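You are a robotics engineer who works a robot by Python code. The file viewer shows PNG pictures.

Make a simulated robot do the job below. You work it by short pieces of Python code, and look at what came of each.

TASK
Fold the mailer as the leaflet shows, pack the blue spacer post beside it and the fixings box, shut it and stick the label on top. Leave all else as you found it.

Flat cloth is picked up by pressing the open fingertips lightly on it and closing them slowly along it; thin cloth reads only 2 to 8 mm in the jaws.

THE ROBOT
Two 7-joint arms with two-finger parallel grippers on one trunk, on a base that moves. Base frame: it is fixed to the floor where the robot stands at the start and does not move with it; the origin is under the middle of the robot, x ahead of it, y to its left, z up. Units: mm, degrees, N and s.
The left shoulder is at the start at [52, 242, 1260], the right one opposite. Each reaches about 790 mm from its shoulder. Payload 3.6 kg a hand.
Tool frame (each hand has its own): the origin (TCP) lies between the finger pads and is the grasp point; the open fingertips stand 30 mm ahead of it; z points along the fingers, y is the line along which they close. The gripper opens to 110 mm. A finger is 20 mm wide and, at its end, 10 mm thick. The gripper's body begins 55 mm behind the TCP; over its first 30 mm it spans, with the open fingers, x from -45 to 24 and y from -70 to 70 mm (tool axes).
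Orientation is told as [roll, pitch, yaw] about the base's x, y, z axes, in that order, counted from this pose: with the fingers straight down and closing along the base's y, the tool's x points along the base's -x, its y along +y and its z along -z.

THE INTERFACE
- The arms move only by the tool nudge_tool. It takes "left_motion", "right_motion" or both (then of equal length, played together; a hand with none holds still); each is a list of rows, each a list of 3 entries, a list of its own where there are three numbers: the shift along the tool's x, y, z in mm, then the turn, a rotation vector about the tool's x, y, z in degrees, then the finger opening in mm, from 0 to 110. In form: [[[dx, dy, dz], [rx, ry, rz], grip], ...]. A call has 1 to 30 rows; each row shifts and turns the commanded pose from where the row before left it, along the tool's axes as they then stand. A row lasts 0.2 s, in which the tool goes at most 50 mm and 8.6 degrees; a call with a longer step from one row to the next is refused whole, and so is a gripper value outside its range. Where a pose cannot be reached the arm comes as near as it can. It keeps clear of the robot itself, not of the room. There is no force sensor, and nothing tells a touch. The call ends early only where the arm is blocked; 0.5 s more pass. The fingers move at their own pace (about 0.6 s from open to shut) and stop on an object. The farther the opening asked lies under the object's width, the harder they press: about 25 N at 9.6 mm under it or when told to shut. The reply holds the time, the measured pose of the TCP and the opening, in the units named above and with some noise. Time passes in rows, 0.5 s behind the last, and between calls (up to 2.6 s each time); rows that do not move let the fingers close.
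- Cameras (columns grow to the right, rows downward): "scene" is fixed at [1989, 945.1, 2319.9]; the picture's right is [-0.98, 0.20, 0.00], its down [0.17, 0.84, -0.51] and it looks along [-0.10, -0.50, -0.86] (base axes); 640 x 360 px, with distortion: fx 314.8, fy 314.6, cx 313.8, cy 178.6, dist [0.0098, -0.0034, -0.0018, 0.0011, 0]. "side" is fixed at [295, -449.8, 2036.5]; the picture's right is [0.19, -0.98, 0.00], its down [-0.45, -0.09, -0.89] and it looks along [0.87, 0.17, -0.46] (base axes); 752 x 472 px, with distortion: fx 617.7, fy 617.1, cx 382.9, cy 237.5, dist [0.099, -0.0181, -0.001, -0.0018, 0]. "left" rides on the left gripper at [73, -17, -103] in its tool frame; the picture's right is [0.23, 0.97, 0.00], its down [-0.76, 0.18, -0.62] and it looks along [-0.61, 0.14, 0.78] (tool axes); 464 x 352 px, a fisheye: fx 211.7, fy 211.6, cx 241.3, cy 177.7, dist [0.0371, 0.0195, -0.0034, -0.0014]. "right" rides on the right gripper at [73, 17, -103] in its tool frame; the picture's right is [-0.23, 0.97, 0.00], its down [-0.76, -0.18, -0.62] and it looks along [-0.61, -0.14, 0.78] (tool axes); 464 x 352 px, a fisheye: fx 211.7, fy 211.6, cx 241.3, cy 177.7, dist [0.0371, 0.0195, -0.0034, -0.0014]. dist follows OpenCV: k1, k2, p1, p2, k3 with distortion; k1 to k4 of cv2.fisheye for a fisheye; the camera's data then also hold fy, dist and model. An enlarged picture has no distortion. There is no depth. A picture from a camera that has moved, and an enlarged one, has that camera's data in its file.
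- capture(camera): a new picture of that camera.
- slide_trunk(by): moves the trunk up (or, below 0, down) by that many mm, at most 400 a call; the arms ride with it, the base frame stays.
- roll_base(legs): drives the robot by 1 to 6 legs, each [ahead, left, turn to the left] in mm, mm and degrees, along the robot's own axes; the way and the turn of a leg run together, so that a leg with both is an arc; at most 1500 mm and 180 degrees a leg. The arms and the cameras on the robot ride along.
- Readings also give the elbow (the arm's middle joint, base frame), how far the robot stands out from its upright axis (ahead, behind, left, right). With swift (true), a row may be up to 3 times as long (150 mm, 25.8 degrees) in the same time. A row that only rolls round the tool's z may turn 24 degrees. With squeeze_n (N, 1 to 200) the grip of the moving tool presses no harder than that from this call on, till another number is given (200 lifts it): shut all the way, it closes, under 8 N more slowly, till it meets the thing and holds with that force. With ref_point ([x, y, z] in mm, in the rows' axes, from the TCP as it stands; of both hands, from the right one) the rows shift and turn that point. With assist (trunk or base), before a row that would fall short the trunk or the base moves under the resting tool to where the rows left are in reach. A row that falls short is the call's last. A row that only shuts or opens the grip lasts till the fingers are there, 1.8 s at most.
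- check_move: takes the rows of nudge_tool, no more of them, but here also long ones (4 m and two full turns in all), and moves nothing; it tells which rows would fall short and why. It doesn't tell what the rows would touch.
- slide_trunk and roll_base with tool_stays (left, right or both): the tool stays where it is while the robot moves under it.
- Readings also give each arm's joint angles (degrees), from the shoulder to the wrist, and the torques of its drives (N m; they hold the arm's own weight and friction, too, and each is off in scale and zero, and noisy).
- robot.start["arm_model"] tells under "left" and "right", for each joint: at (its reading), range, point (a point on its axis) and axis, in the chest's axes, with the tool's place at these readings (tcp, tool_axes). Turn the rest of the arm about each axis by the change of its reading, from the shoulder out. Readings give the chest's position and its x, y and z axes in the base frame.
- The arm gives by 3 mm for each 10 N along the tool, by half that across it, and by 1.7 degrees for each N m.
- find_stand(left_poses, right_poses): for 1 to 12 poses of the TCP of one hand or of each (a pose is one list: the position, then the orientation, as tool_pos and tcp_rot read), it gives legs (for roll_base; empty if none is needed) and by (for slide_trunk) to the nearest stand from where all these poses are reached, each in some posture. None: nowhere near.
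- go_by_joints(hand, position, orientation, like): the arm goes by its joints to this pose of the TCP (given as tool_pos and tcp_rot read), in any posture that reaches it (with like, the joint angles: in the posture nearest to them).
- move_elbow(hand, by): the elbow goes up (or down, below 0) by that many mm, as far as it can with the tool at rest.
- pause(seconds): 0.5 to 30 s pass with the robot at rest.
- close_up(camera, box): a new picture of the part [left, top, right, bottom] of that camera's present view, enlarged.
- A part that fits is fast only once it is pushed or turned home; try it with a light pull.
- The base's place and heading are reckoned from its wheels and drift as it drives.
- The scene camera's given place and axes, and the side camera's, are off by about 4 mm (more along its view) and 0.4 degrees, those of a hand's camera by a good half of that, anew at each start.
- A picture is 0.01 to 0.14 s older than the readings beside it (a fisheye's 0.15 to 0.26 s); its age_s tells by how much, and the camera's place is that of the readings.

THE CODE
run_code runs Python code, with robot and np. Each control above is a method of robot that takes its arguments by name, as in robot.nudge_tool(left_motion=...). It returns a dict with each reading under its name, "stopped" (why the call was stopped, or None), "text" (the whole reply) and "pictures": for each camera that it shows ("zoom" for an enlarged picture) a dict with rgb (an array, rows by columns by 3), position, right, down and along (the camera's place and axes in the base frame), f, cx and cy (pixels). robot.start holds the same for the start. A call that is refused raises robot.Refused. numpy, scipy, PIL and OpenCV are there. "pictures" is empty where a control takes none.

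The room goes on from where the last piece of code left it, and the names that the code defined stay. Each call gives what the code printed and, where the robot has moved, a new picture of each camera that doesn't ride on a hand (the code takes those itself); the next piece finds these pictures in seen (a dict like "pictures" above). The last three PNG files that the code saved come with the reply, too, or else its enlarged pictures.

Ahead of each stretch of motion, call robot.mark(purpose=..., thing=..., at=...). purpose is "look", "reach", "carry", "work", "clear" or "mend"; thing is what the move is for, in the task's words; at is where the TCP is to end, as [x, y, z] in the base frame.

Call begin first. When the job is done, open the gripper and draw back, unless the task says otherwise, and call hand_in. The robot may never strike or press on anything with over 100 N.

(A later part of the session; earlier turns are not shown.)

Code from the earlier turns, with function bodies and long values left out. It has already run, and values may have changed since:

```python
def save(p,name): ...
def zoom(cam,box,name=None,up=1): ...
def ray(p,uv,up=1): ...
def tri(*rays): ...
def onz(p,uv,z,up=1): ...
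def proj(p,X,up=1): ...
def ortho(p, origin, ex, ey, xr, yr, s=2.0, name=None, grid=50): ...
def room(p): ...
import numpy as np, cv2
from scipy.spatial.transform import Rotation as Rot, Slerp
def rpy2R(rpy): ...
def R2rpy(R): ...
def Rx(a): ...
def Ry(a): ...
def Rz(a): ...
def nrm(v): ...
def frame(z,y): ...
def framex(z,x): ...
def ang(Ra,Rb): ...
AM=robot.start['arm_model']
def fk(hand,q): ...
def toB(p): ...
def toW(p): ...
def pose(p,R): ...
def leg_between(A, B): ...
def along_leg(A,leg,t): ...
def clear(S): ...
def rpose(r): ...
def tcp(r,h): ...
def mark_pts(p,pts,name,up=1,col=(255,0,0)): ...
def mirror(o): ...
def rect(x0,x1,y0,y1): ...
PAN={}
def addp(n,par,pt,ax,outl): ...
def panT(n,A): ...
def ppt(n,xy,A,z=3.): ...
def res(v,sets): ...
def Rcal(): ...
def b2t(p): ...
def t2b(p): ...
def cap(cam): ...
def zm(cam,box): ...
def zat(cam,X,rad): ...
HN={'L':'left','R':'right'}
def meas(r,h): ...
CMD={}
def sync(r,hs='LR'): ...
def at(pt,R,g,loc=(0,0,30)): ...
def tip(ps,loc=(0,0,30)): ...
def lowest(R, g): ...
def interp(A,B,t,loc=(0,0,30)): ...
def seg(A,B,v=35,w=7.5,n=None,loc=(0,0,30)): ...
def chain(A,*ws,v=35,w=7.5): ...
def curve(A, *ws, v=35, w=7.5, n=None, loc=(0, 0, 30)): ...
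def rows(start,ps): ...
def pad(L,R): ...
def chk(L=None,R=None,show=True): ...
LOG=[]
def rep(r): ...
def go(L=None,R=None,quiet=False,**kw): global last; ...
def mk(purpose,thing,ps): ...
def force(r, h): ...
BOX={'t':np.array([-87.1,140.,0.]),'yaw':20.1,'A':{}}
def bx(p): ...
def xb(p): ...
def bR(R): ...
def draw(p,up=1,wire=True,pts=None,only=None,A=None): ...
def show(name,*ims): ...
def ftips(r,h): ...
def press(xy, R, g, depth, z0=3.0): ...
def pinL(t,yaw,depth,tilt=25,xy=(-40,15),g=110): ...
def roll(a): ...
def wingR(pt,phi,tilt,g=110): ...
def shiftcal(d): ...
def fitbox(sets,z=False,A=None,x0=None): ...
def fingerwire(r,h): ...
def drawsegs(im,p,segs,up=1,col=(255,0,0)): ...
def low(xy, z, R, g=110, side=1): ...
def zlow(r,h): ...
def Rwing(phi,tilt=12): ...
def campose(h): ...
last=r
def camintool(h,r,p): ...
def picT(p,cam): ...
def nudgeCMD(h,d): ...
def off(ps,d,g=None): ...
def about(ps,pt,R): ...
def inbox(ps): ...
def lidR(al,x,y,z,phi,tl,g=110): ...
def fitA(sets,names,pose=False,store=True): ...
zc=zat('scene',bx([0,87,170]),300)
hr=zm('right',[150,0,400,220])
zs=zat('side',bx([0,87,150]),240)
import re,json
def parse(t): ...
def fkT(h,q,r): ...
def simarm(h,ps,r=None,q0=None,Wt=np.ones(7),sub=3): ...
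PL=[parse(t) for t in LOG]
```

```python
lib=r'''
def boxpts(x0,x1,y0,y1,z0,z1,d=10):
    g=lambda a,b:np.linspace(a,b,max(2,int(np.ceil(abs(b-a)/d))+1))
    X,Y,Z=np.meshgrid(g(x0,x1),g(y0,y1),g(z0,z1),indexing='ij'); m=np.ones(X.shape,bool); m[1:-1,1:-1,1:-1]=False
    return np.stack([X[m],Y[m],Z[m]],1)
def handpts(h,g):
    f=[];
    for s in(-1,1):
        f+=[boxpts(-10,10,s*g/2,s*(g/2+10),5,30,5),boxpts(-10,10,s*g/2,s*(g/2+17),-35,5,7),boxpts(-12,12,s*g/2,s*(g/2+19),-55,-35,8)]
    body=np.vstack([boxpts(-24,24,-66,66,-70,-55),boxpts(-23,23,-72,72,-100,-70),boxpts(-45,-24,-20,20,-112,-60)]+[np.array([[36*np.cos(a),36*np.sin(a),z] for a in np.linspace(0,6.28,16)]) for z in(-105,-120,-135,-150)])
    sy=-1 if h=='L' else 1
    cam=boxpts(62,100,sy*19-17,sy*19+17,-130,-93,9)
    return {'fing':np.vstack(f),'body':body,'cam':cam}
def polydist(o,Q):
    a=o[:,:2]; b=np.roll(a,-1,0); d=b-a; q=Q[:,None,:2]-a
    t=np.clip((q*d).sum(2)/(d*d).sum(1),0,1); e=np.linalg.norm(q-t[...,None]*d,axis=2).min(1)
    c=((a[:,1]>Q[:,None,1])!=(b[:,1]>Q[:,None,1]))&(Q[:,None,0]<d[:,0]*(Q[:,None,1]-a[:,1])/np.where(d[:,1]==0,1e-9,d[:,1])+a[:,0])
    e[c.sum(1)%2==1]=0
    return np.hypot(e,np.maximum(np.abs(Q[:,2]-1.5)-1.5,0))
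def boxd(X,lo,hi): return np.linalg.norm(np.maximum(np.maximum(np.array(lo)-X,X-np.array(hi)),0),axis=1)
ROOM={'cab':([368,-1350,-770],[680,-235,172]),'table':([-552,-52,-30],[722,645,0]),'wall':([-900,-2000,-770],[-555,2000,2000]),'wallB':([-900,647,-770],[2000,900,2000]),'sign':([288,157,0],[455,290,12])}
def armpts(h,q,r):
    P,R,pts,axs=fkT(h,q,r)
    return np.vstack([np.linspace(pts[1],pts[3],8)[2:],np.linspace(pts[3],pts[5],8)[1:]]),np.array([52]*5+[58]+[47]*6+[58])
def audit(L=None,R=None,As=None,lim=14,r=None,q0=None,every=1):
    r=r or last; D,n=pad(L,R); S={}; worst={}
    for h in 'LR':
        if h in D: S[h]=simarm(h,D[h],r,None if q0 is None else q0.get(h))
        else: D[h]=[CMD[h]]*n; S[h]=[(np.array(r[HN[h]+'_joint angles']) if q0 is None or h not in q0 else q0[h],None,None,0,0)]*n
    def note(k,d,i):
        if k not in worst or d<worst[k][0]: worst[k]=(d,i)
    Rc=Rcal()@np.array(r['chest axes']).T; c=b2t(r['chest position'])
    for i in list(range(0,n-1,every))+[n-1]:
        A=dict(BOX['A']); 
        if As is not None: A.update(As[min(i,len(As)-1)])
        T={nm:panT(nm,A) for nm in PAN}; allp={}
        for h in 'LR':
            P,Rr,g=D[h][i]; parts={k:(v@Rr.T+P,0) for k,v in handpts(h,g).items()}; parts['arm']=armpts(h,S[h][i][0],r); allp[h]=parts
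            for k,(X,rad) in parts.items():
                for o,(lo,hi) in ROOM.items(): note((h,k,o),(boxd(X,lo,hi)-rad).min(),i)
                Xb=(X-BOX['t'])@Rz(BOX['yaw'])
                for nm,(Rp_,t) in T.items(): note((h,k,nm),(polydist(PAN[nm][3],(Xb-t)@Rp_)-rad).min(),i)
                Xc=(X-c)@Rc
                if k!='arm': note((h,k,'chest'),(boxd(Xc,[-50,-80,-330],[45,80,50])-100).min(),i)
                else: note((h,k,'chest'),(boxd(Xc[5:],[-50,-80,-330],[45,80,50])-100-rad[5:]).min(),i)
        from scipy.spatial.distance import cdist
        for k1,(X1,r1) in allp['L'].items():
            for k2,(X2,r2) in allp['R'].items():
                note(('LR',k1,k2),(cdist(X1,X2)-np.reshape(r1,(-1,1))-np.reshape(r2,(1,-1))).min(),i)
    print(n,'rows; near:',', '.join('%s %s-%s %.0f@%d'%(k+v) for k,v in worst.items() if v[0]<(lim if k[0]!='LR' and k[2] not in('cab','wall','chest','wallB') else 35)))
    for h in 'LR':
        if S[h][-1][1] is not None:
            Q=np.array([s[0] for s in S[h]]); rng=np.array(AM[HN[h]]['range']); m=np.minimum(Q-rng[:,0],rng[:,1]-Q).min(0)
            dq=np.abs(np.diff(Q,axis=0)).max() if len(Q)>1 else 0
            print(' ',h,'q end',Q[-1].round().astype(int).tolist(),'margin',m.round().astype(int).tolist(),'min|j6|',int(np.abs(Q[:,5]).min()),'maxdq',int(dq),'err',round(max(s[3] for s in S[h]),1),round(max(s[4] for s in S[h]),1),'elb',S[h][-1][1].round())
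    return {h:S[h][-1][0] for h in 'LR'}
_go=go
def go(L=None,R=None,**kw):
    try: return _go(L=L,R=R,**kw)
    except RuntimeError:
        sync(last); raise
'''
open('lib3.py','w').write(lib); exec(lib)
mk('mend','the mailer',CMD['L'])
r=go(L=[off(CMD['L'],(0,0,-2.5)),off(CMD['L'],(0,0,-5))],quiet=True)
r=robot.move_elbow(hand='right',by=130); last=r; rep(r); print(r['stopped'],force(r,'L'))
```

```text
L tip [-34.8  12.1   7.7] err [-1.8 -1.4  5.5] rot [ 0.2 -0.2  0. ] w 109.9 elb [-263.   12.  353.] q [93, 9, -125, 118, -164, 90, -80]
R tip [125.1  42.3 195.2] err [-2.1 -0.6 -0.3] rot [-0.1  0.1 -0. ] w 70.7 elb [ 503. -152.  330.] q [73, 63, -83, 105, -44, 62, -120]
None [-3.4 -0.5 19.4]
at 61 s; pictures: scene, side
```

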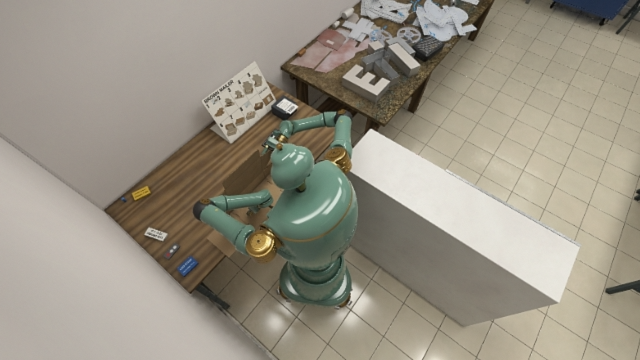

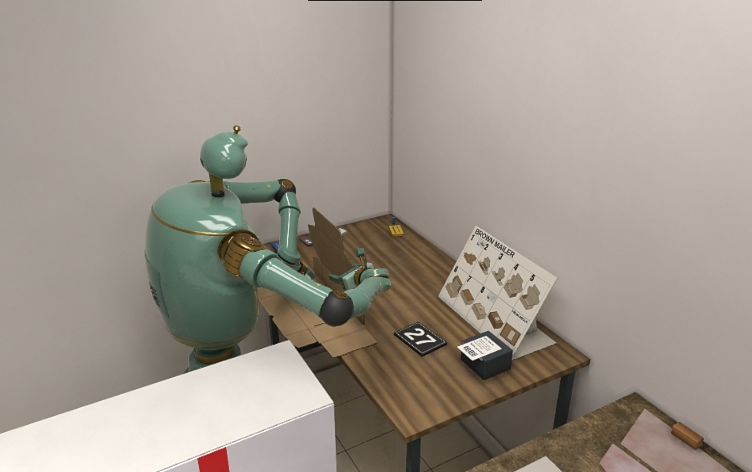

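```python
def cpl(y,z,gam,x=136,g=110,yaw=0):
    R=Rz(yaw)@frame([-1,0,0],[0,np.sin(np.radians(gam)),-np.cos(np.radians(gam))])
    return inbox(at([x,y,z],R,g))
Rp=curve(CMD['R'],cpl(62,180,85,g=100),cpl(82,140,50),v=25)
audit(R=Rp)
mk('work','the lid of the mailer',Rp[-1])
r=go(R=Rp)
hr=zm('right',[100,0,420,220]); 
zs=zat('side',bx([20,87,150]),280); zc=zat('scene',bx([0,87,170]),280)
show('a.png',draw(hr,1.3),draw(zs,1.5,wire=False)); show('b.png',draw(zc,2,wire=False))
```

```text
8 rows; near: L fing-table 0@0, L fing-base 0@0, R fing-lid 12@0, R fing-wingR 10@0, R body-wingR 11@0
  R q end [63, 53, -87, 84, -22, 70, -101] margin [101, 76, 60, 43, 126, 94, 45] min|j6| 63 maxdq 5 err 0.0 0.0 elb [ 472. -133.  279.]
L tip [-34.8  12.1   7.8] err [-1.8 -1.4  5.5] rot [ 0.3 -0.2  0. ] w 109.9 elb [-263.   12.  353.] q [93, 9, -125, 118, -164, 90, -80]
R tip [125.6  86.2 139.7] err [-3.8 -1.9 -0.2] rot [ 0.3 -0.2  0.2] w 109.9 elb [ 474. -130.  276.] q [63, 53, -87, 85, -22, 69, -101]
at 63 s; pictures: scene, side, a.png, b.png
```

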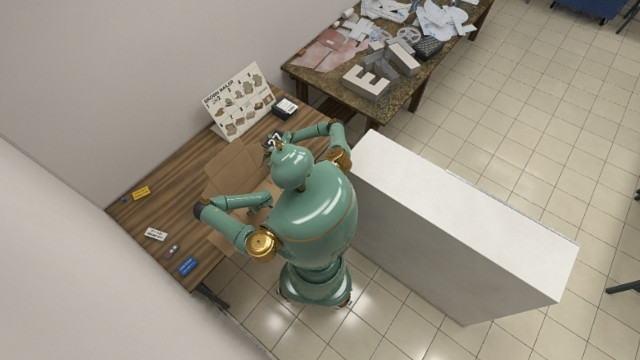

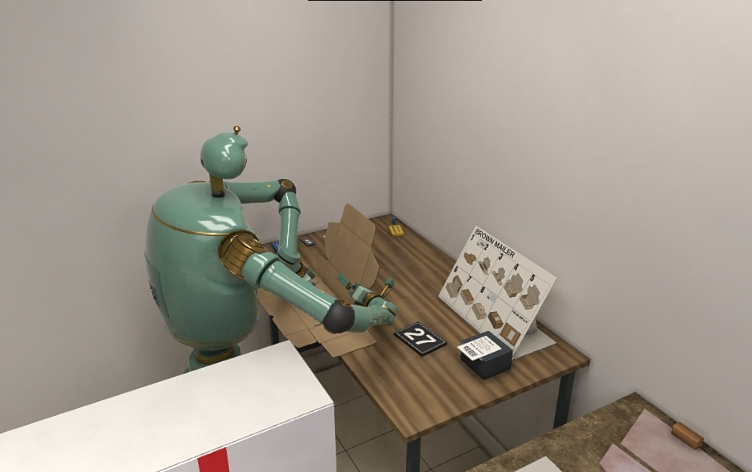

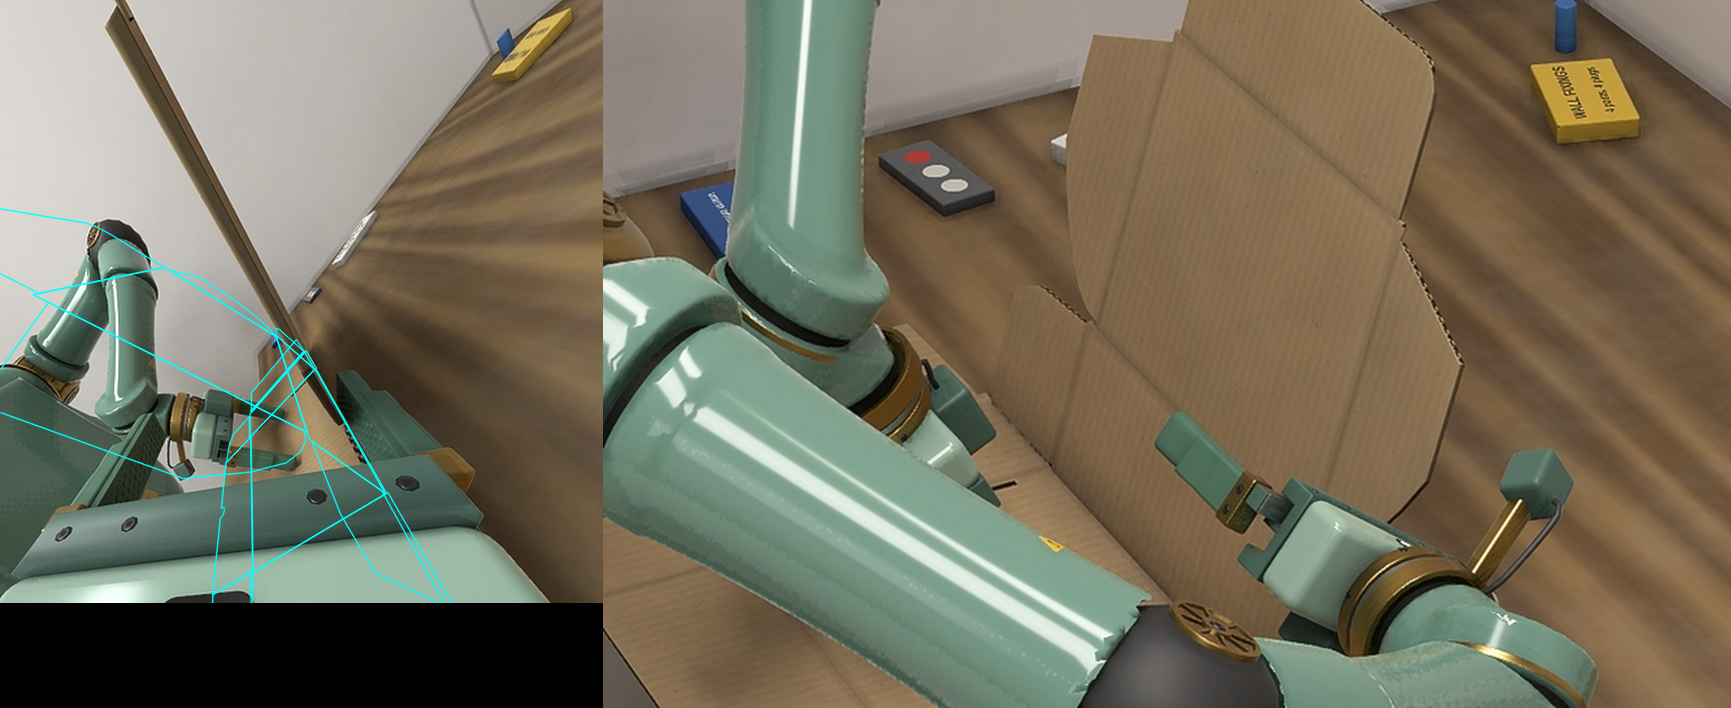

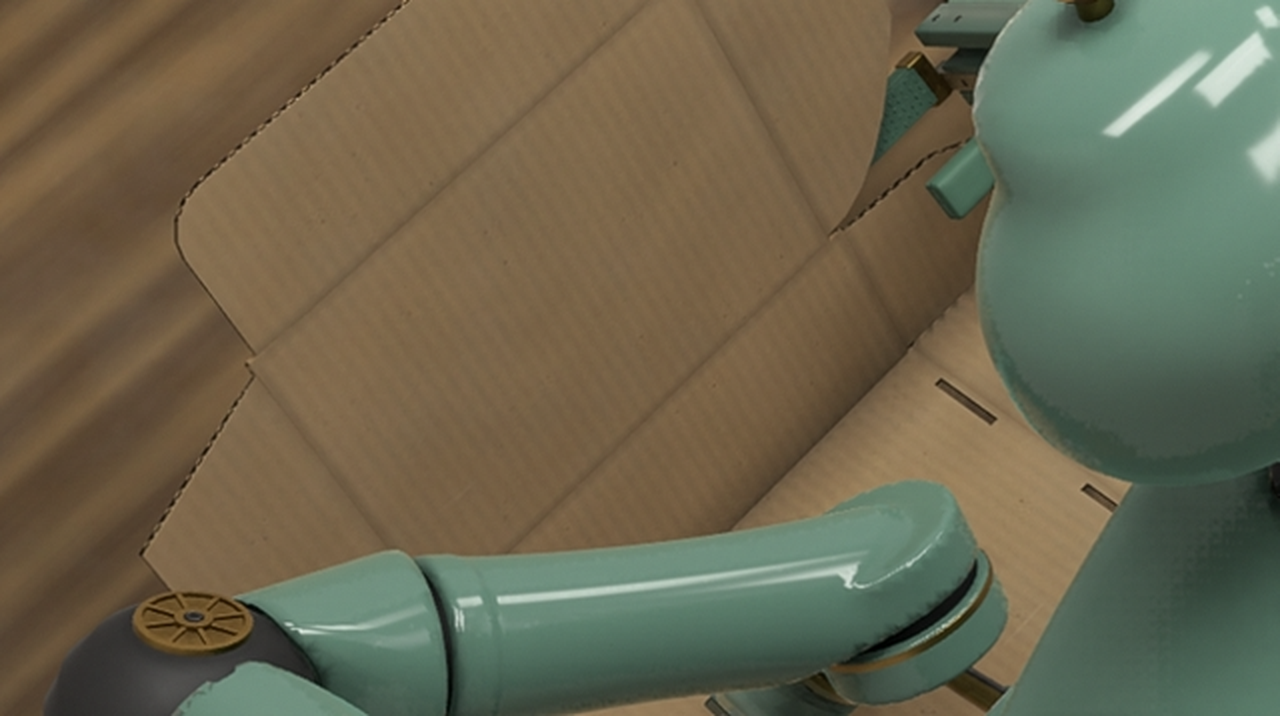

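```python
fitA([(zc,2,[('lid',(-122.5,344.7),(246,362)),('wingL',(-202.2,311),(142,553)),('lid',(122.5,176),(829,236)),('base',(131,87),(909,349)),('base',(127.7,64),(938,383)),('base',(127.7,28),(994,420)),('base',(127.7,-28),(1085,487))]),
      (zs,1.5,[('wingL',(-202.2,311),(1093-603,37)),('lid',(122.5,344.7),(1403-603,225)),('lid',(-122.5,344.7),(1175-603,33)),('earBL',(-213.5,157),(1015-603,290)),('base',(-127.7,64),(1016-603,483)),('wingR',(202.2,311),(1460-603,362)),('wingR',(202.2,250),(1426-603,484))])],['back','lid','wingR'],pose=True)
audit(R=[meas(last,'R')+(110,)],lim=25)
zc2=zat('scene',bx([140,105,100]),80); hr=zm('right',[270,90,350,170])
show('a.png',draw(hr,1.3,wire=False),draw(zc2,1.5,wire=False))
```

```text
fit {'back': 72.2, 'lid': -0.7, 'wingR': 2.2, 'x': -5.4, 'y': 4.9, 'yaw': -0.2} res [ 1.8  1.4  0.2  1.1 -0.6  1.9 -1.4  0.3 -0.4 -1.4 -0.1  0.3 -0.9 -1.   1.1 -0.7  0.3  2.7  1.   0.7  0.4 -1.1 -1.   0.1  0.3  2.5 -0.5  0.4]
1 rows; near: L fing-table 0@0, L fing-base 0@0, R fing-back 10@0, R fing-lid 8@0, R fing-earBR 12@0, R fing-wingR 0@0, R body-earBR 14@0, R body-wingR 24@0
  R q end [63, 53, -87, 85, -22, 69, -101] margin [107, 76, 60, 59, 142, 95, 71] min|j6| 68 maxdq 0 err 0.0 0.0 elb [ 472. -134.  278.]
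at 63 s; pictures: a.png
```

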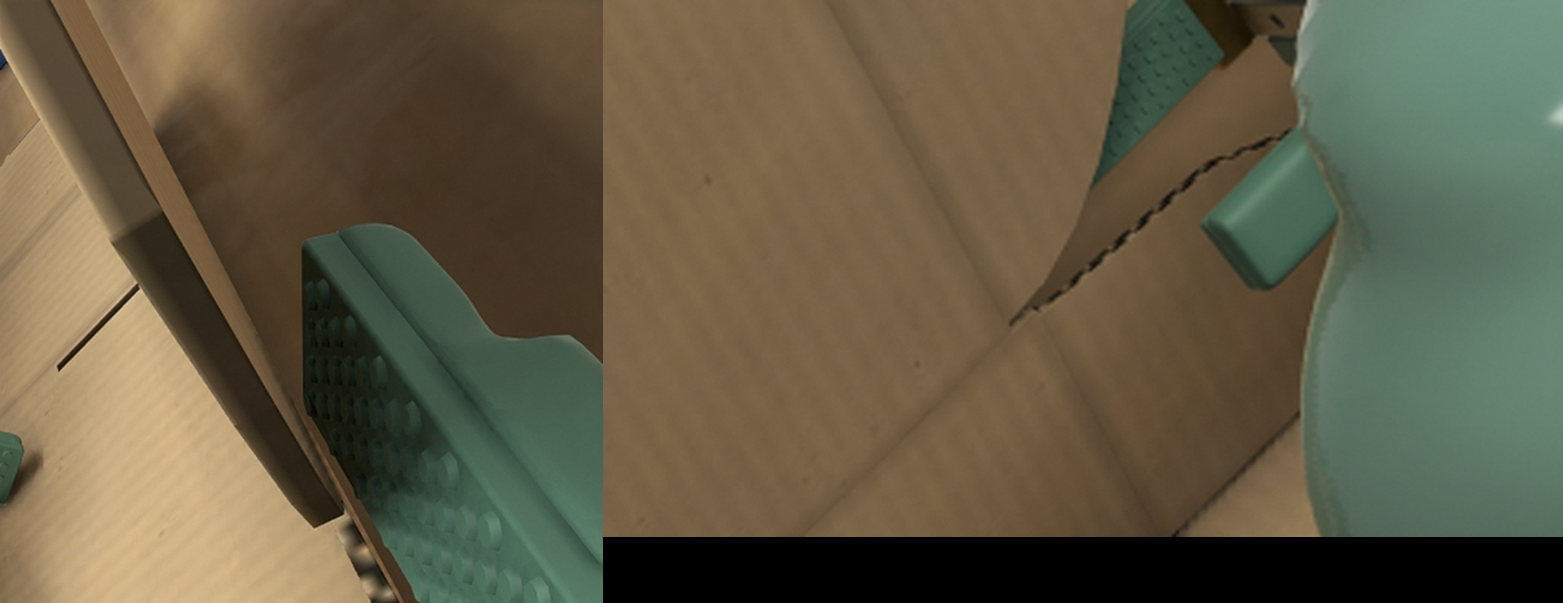

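```python
def pang(ps,panel,side=None,A=None,rmax=None,h='R'):
    # fold angle at which the panel's outer face lies on the finger(s)
    par,pt,ax,o=PAN[panel]; Rp_,t=panT(par,BOX['A'] if A is None else A)
    X=handpts(h,ps[2])['fing']
    if side is not None: X=X[X[:,1]*side>0]
    X=((X@ps[1].T+ps[0]-BOX['t'])@Rz(BOX['yaw'])-t)@Rp_-pt
    e=np.cross([0,0,1.],ax)   # outward direction of the flat panel
    rm=((o-pt)@e).max() if rmax is None else rmax
    u=X@e; w=X[:,2]; rr=np.hypot(u,w); m=(rr<rm)&(rr>3)
    if not m.any(): return np.nan
    a=np.degrees(np.arctan2(w[m],u[m])+np.arcsin(1.5/rr[m])); a=np.where(a<-90,a+360,a)
    return a.max()
def solve(f,target,lo,hi):
    from scipy.optimize import brentq
    return brentq(lambda s:f(s)-target,lo,hi)
def backpush(al,gam,rad=72):
    def P(a):
        y=87+rad*np.cos(np.radians(a)); z=1.5+rad*np.sin(np.radians(a))
        return cpl(y-60*np.sin(np.radians(gam)),z+60*np.cos(np.radians(gam)),gam,x=137)
    return P(solve(lambda a:pang(P(a),'back',1),al,al-25,al))
nudgeCMD('R',[-2,-1,0])
Rp=curve(CMD['R'],backpush(78,58,80),backpush(90,68,76),backpush(102,76),backpush(112,82),v=14)
Rp+=[Rp[-1]]; 
Rb=curve(Rp[-1],backpush(90,76),backpush(68,70),v=22)
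As=[{'back':pang(p,'back',1)} for p in Rp]+[{'back':90}]
print([round(a['back']) for a in As])
Lp=[off(CMD['L'],(0,0,-2))]
audit(L=Lp,R=Rp+Rb,As=As,lim=10)
```

```text
[73, 75, 79, 87, 95, 103, 112, 112, 90]
11 rows; near: L fing-table 0@0, L fing-base 0@0, L arm-lid -2@7, L arm-tuck -17@7, L arm-wingL 3@6, R fing-back 4@0, R fing-earBR 0@2, R fing-wingR 3@0, R body-earBR 8@0
  L q end [92, 8, -125, 117, -164, 90, -80] margin [78, 31, 22, 27, 0, 74, 92] min|j6| 89 maxdq 0 err 0.0 0.0 elb [-264.    8.  347.]
  R q end [54, 51, -83, 79, -25, 73, -127] margin [109, 74, 61, 54, 139, 91, 32] min|j6| 66 maxdq 6 err 0.0 0.0 elb [ 462. -146.  247.]
at 63 s; pictures: none, as the robot has not moved
```

```python
r=go(L=Lp,R=Rp+Rb); print(pang(meas(r,'R')+(110,),'back',1))
BOX['A']={'back':88}
zs=zat('side',bx([20,87,150]),280); zc=zat('scene',bx([0,87,170]),300)
show('a.png',draw(zs,1.5,wire=True,only=['back','lid','wingL','wingR','earBL','earBR'])); show('b.png',draw(zc,2,wire=False))
```

```text
L tip [-34.8  12.1   7.7] err [-1.8 -1.5  7.4] rot [ 0.5 -0.1  0.1] w 109.9 elb [-262.   10.  353.] q [93, 8, -125, 118, -164, 90, -80]
R tip [128.   78.2 101.4] err [-3.9  9.3 14. ] rot [ 4.8  2.8 -1.1] w 110.0 elb [ 461. -143.  243.] q [53, 50, -80, 79, -25, 74, -131]
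65.48386379654129
at 66 s; pictures: scene, side, a.png, b.png
```

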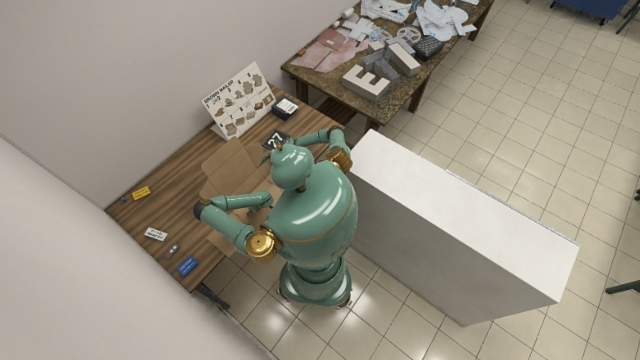

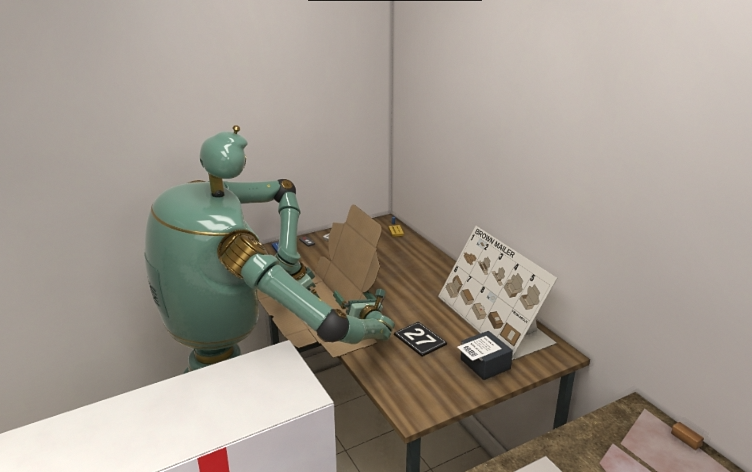

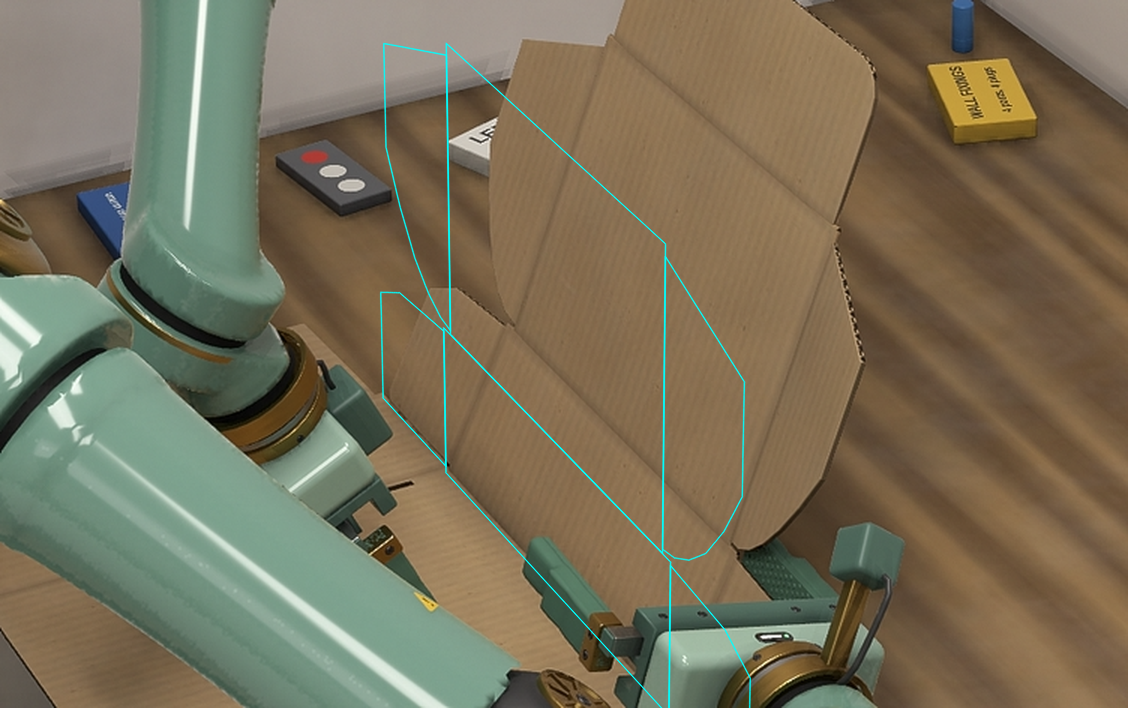

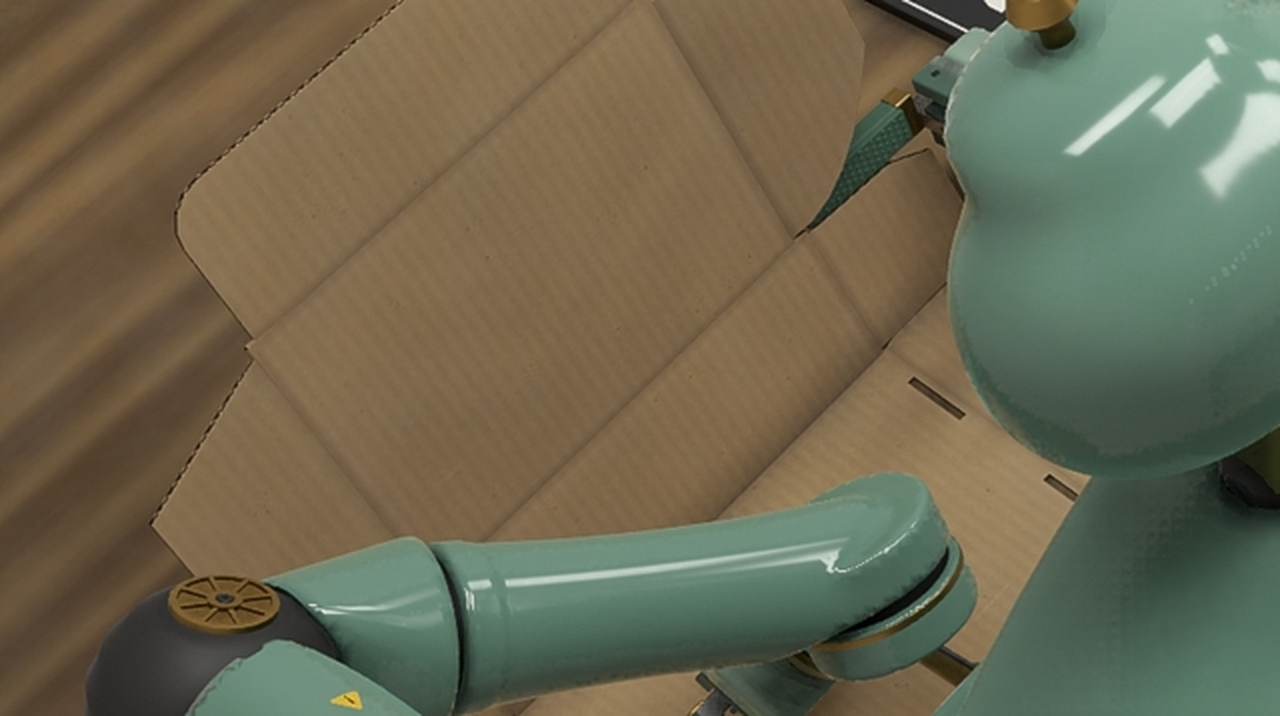

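```python
print(last['text']); print(force(last,'R'))
zs=zat('side',[330,40,60],200); zc=zat('scene',[330,60,80],220); hl=zm('left',[0,60,200,260])
show('a.png',draw(zs,1.3,wire=False),draw(hl,1.3,wire=False)); show('b.png',draw(zc,1.4,wire=False))
```

```text
time_s: 65.8
left_tool_pos: [2141.9, 140.1, 814.6]
left_tcp_rot: [0.0, -25.9, -49.7]
left_width: 109.9
left_joint angles: [93.0, 8.5, -125.4, 117.8, -164.2, 90.4, -79.8]
left_joint torques: [4.93, -0.1, 0.49, 0.77, 0.76, -0.84, -0.06]
left_elbow: [2324.3, 276.6, 1132.6]
right_tool_pos: [2043.6, -43.3, 879.8]
right_tcp_rot: [-100.6, 74.5, 118.2]
right_width: 110.0
right_joint angles: [53.1, 49.6, -79.9, 78.8, -25.0, 73.8, -131.0]
right_joint torques: [-9.7, 6.1, -12.51, -1.45, -6.32, -2.33, 2.04]
right_elbow: [1669.9, -66.3, 1023.2]
left joints allow a turn about the tool's z of: [120.0, -250.0]
right joints allow a turn about the tool's z of: [330.0, -50.0]
trunk travel left (down, up): [-295.0, 468.0]
robot x, y, heading: [1876.0, 407.9, -50.9]
stands out: [525.0, 313.0, 338.0, 528.0]
chest position: [1913.5, 367.7, 1182.1]
chest axes: [[0.6248, -0.7662, -0.1502], [0.775, 0.632, -0.0006], [0.0954, -0.1161, 0.9887]]
[ 13.1 -22.3 -13.9]
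at 66 s; pictures: a.png, b.png
```

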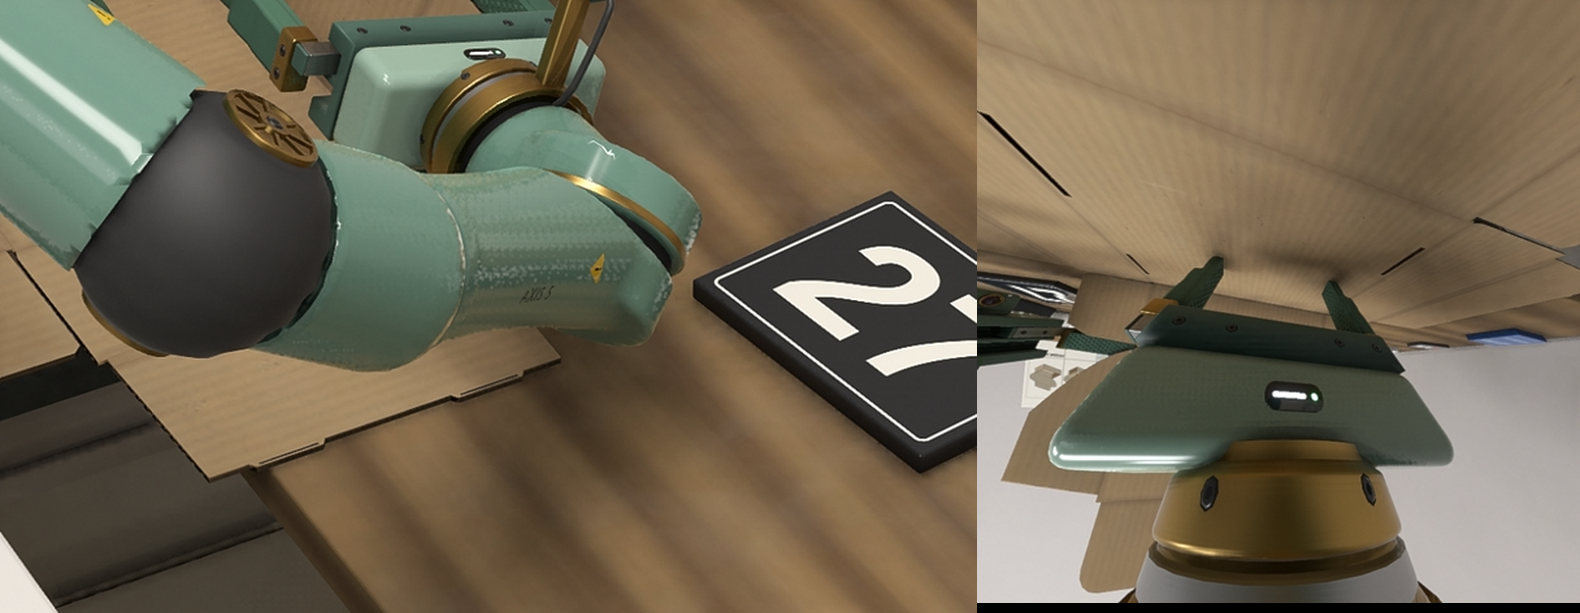

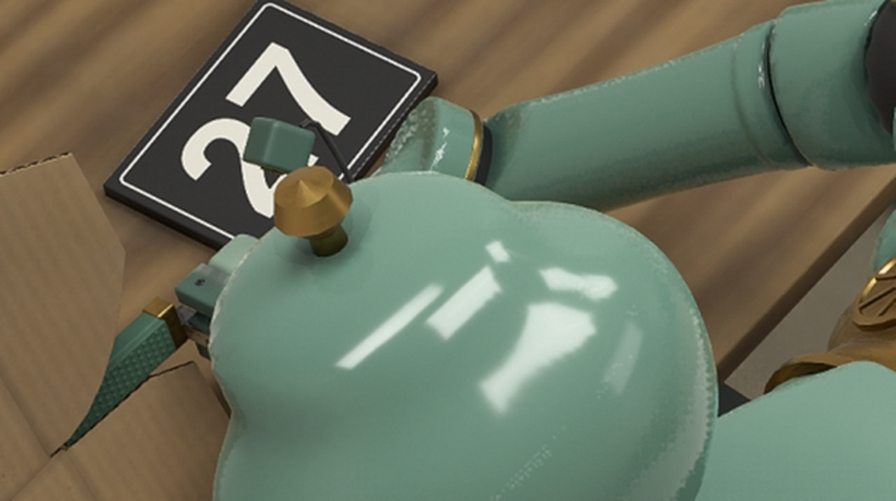

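```python
def armpts(h,q,r):
    P,R,pts,axs=fkT(h,q,r); d=axs[5]*(-np.sign(axs[5]@R[:,2]))
    return np.vstack([np.linspace(pts[1],pts[3],8)[2:],np.linspace(pts[3],pts[5],8)[1:],pts[5]+d*30,pts[5]+d*58,pts[5]+d*45+(pts[3]-pts[5])*0.25]),np.array([50]*5+[56]+[43]*6+[42,46,50,43])
X,rad=armpts('R',last['right_joint angles'],last); print((X[:,2]-rad).round())
def cpl(y,z,gam,x=136,g=110,yaw=0,dip=0):
    # rear (tool +y) finger's tip over (x,y,z)
    R=Rz(yaw)@Ry(-dip)@frame([-1,0,0],[0,np.sin(np.radians(gam)),-np.cos(np.radians(gam))])
    return inbox(at([x,y,z],R,g,(0,g/2+5,30)))
print(xb(tip(meas(last,'R'),(0,60,30))))
Rp=curve(CMD['R'],cpl(135,72,62,x=135,dip=12),cpl(152,58,50,x=135,dip=14),v=18,loc=(0,60,30))
print([round(pang(p,'back',1)) for p in Rp])
BOX['A']={'back':66}
audit(R=Rp,As=[{'back':pang(p,'back',1)} for p in Rp],lim=25)
```

```text
[305. 283. 260. 238. 216. 187. 179. 157. 135. 113.  91.  69.  48.  29.  11.  63.]
[133.4 131.6  85.6]
[68, 66, 61, 53]
4 rows; near: L fing-table 0@0, L fing-base 0@0, R fing-back 5@0, R fing-lid 13@0, R fing-earBR 1@0, R fing-wingR 5@0, R body-earBR 8@0
  R q end [69, 50, -92, 81, -30, 61, -90] margin [101, 73, 55, 58, 134, 98, 57] min|j6| 59 maxdq 10 err 0.0 0.0 elb [ 458. -112.  288.]
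at 66 s; pictures: none, as the robot has not moved
```

```python
def armpts(h,q,r):
    P,R,pts,axs=fkT(h,q,r); d=axs[5]*(-np.sign(axs[5]@R[:,2]))
    return np.vstack([np.linspace(pts[1],pts[3],8)[2:],np.linspace(pts[3],pts[5],8)[1:],pts[5]+d*30,pts[5]+d*64,pts[5]+d*45+(pts[3]-pts[5])*0.25]),np.array([50]*5+[56]+[43]*6+[42,48,57,45])
mk('mend','the back wall of the mailer',Rp[-1])
r=go(R=Rp); print(pang(meas(r,'R')+(110,),'back',1),force(r,'R'))
BOX['A']={'back':55}
zs=zat('side',bx([20,150,130]),290); hr=zm('right',[230,60,390,200])
show('a.png',draw(zs,1.5,wire=True,only=['back','lid','wingL','wingR','earBL','earBR']),draw(hr,1.2,wire=False))
```

```text
L tip [-34.8  12.    7.8] err [-1.8 -1.5  7.5] rot [ 0.4 -0.1 -0. ] w 109.9 elb [-265.   10.  351.] q [93, 9, -125, 118, -164, 90, -80]
R tip [119.9 116.3  98.8] err [-0.6  5.3  3. ] rot [ 2.3  0.7 -0.1] w 109.9 elb [ 455. -110.  290.] q [70, 49, -93, 81, -28, 61, -93]
46.38993540857706 [ 10.1 -12.6  14. ]
at 67 s; pictures: scene, side, a.png
```

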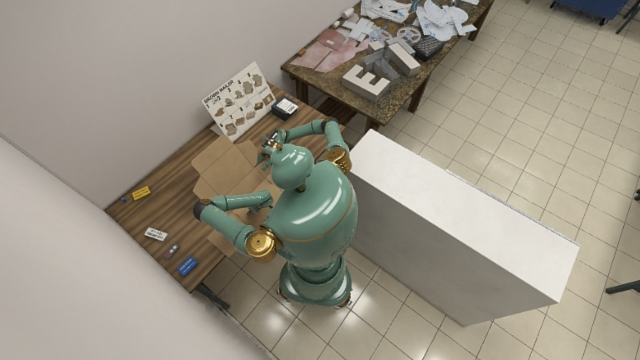

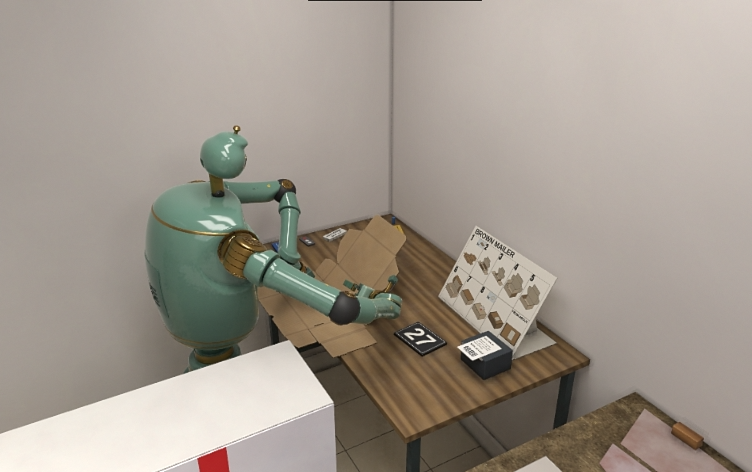

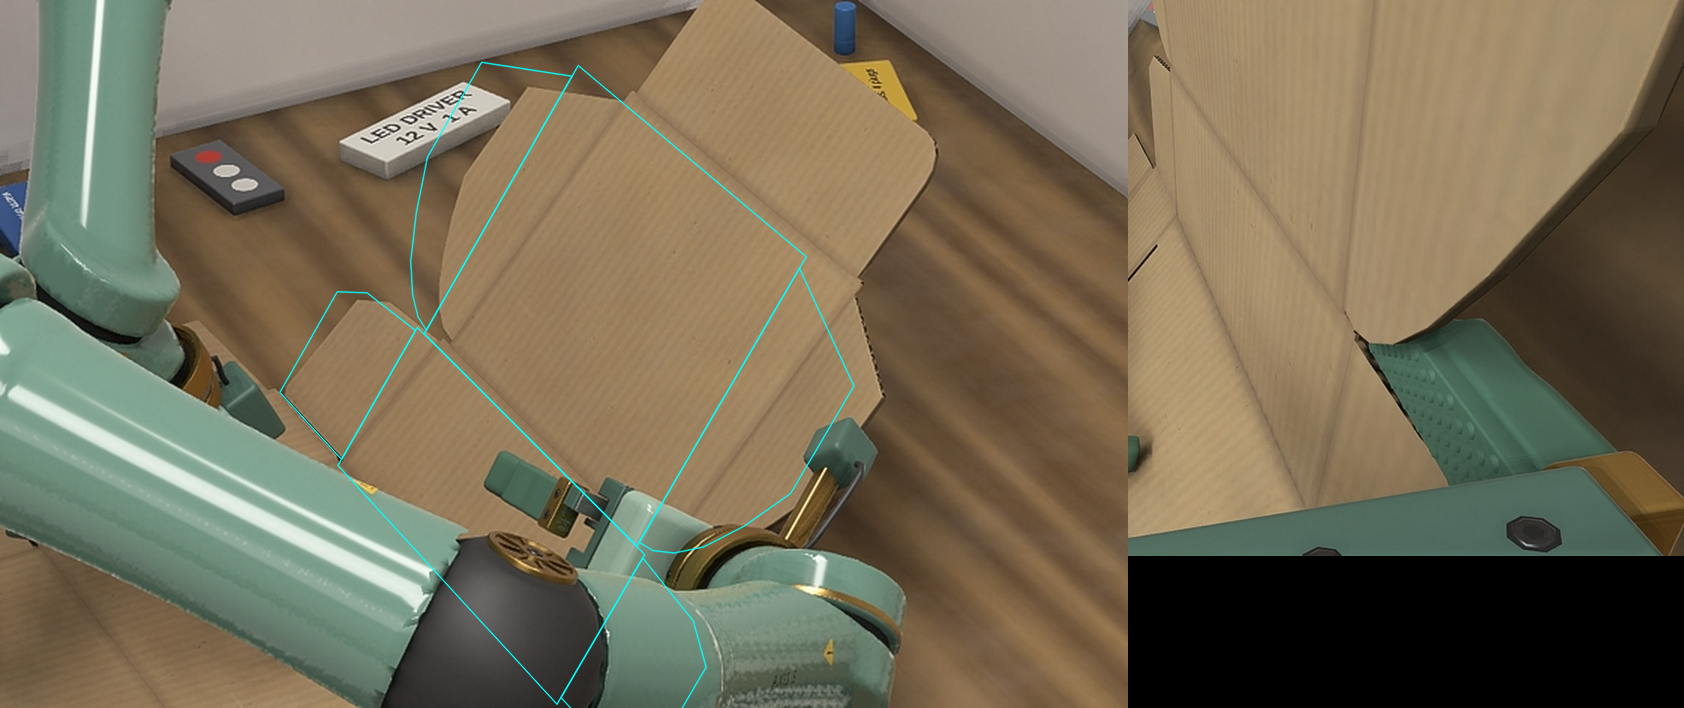

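```python
def armpts(h,q,r):
    P,R,pts,axs=fkT(h,q,r); d=axs[5]*(-np.sign(axs[5]@R[:,2]))
    return np.vstack([np.linspace(pts[1],pts[3],8)[2:],np.linspace(pts[3],pts[5],8)[1:],pts[5]+d*30,pts[5]+d*58,pts[5]+d*45+(pts[3]-pts[5])*0.25]),np.array([50]*5+[56]+[43]*6+[42,46,52,43])
print(last['right_joint torques'])
er=np.array([0,np.cos(np.radians(47)),np.sin(np.radians(47))]); en=np.array([0,er[2],-er[1]])
C=CMD['R']
Rp=[off(C,er*9),off(C,er*10+en*7+[3,0,0]),off(C,er*8+en*16+[3,0,0])]
mk('mend','the back wall of the mailer',Rp[-1])
r=go(R=Rp); print(pang(meas(r,'R')+(110,),'back',1),force(r,'R'),r['right_joint torques'])
BOX['A']={'back':55}
zs=zat('side',bx([20,150,130]),290); hr=zm('right',[230,60,390,200])
show('a.png',draw(zs,1.5,wire=True,only=['back','lid','wingL','wingR','earBL','earBR']),draw(hr,1.2,wire=False))
```

```text
[4.6, 3.36, -1.11, 2.64, -1.51, 0.87, 0.68]
L tip [-34.8  11.9   7.8] err [-1.8 -1.7  7.5] rot [ 0.4 -0.1 -0. ] w 109.9 elb [-265.   10.  351.] q [93, 9, -125, 118, -164, 90, -80]
R tip [124.4 128.8  87.8] err [ 0.8  1.2 -2.6] rot [0.2 0.1 0.4] w 109.8 elb [446. -99. 283.] q [70, 46, -93, 75, -30, 65, -93]
35.00903913297626 [ 8.8 -1.1 28. ] [14.27, 3.07, 6.72, 1.75, 0.65, 0.49, 0.07]
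at 68 s; pictures: scene, side, a.png
```

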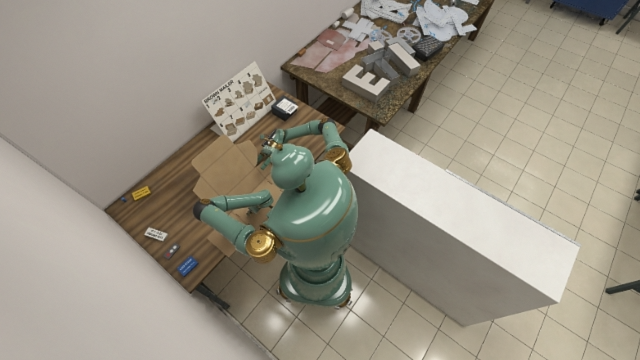

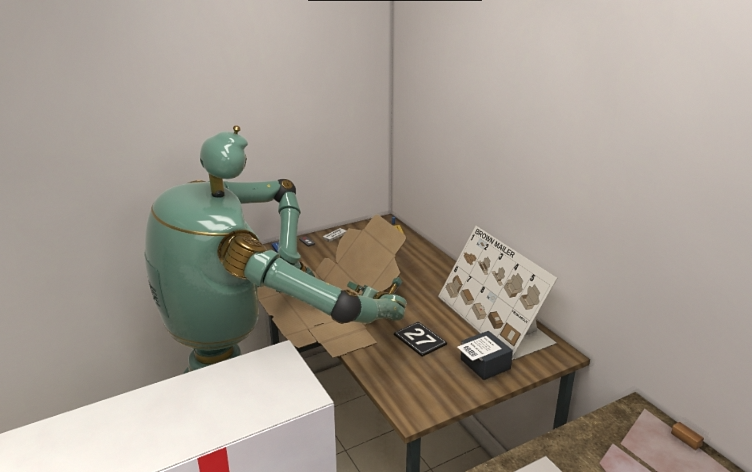

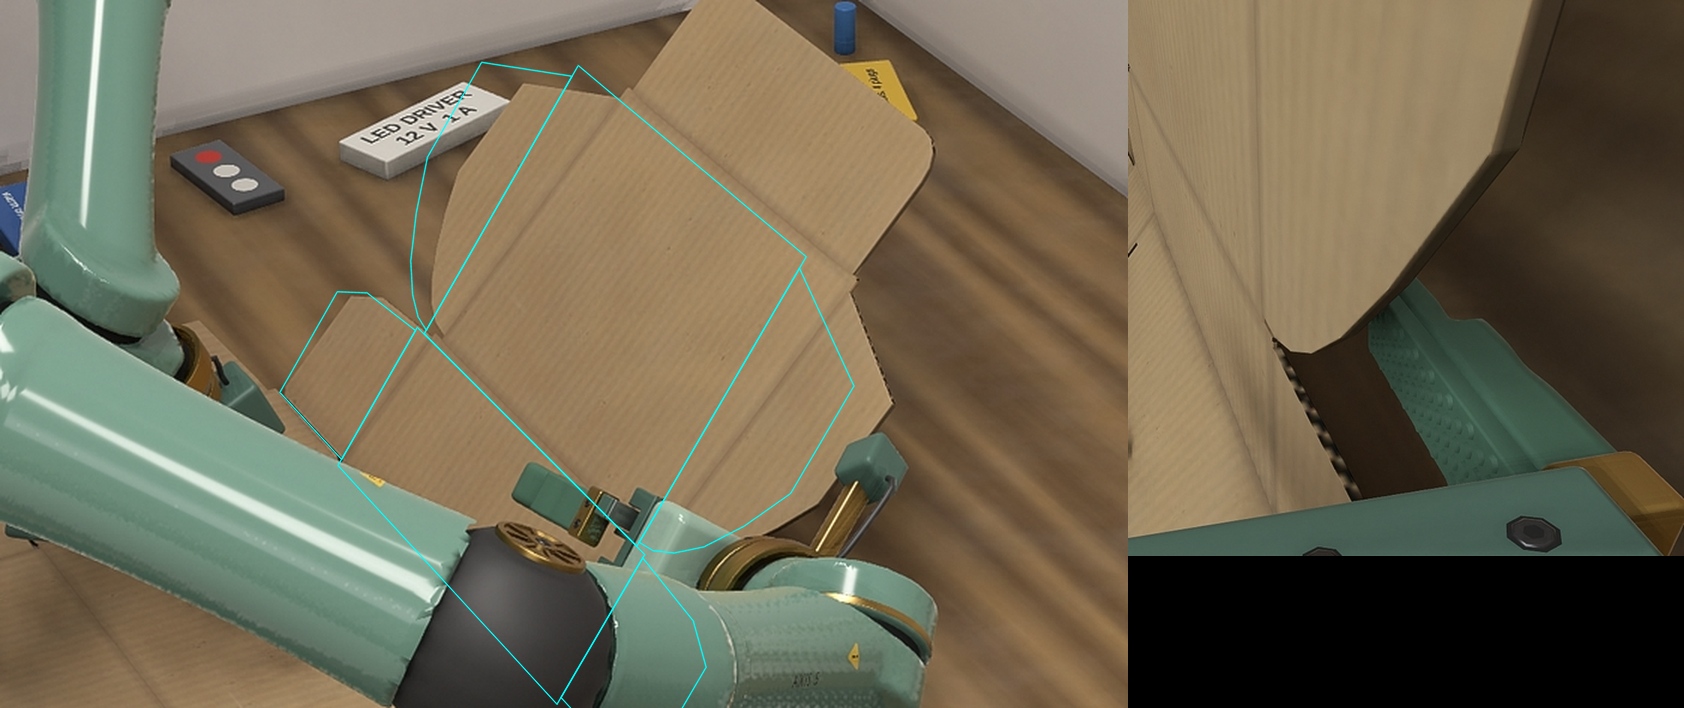

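```python
zc=zat('scene',bx([0,200,110]),330)
show('b.png',draw(zc,2,wire=False))
fitA([(zs,1.5,[('wingL',(-202.2,311),(524,84)),('lid',(122.5,344.7),(858,278)),('lid',(-122.5,344.7),(626,88)),('earBL',(-213.5,157),(352,297)),('lid',(-122.5,176),(443,340)),('wingR',(202.2,311),(892,402))])],['back','lid','wingR'])
```

```text
fit {'back': 46.3, 'lid': 0.9, 'wingR': 3.5} res [-0.9  0.1 -1.5  2.4 -0.4  1.8 -0.6  0.6 -0.4  0.8 -0.6  0.9]
at 68 s; pictures: b.png
```

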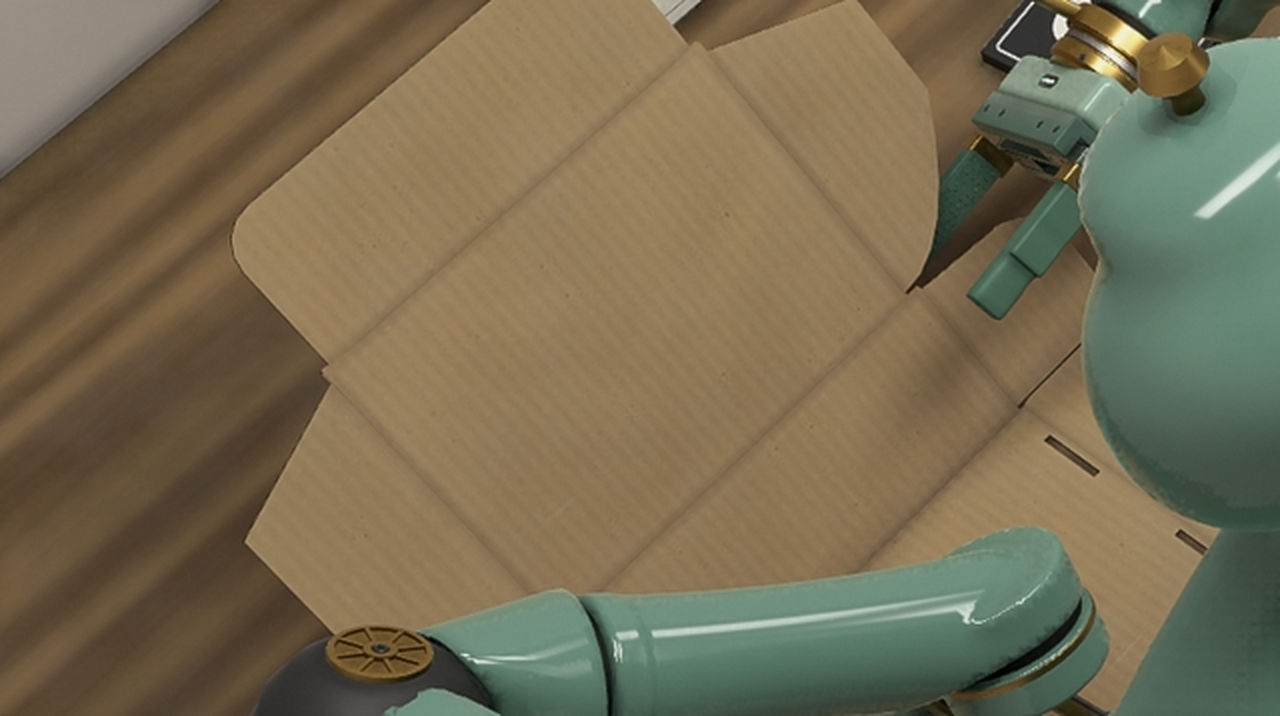

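```python
def backpose(al,rel=0,rad=58,x=134,inpl=-12,lead=4,g=110):
    # pose given on the flat wall (pad under it), then folded by al
    R=Ry(90+lead)@Rx(inpl)@roll(180); R=Rot.from_rotvec(R[:,2]*np.radians(rel)).as_matrix()@R
    ps=at([x,87+rad,0],R,g,(-10 if rel>0 else 0,g/2,30))
    if rel>0: ps=off(ps,(0,-10,0))
    return inbox(about(ps,[0,87,1.5],Rx(al)))
sync(last,'R')
Rp=curve(CMD['R'],backpose(36,rad=60),backpose(48),backpose(65),backpose(82,2,60),backpose(98,12,63),backpose(113,25,66),v=16,loc=(0,55,30))
Rp+=[Rp[-1]]
Rb=curve(Rp[-1],backpose(92,8,62),backpose(68),v=22,loc=(0,55,30))
As=[{'back':max(46,pang(p,'back',1))} for p in Rp]+[{'back':90}]
print([round(pang(p,'back',1)) for p in Rp+Rb])
audit(R=Rp+Rb,As=As,lim=15)
```

```text
[38, 35, 38, 46, 53, 60, 68, 75, 85, 99, 113, 113, 97, 85, 75, 68]
16 rows; near: L fing-table 0@0, L fing-base 0@0, L arm-lid -10@10, L arm-tuck -39@10, L arm-wingL 9@10, R fing-back 0@7, R fing-earBR 0@5, R body-earBR 4@7
  R q end [63, 49, -91, 78, -34, 75, -119] margin [101, 61, 50, 46, 130, 69, 39] min|j6| 51 maxdq 11 err 0.0 0.0 elb [ 458. -122.  270.]
at 68 s; pictures: none, as the robot has not moved
```

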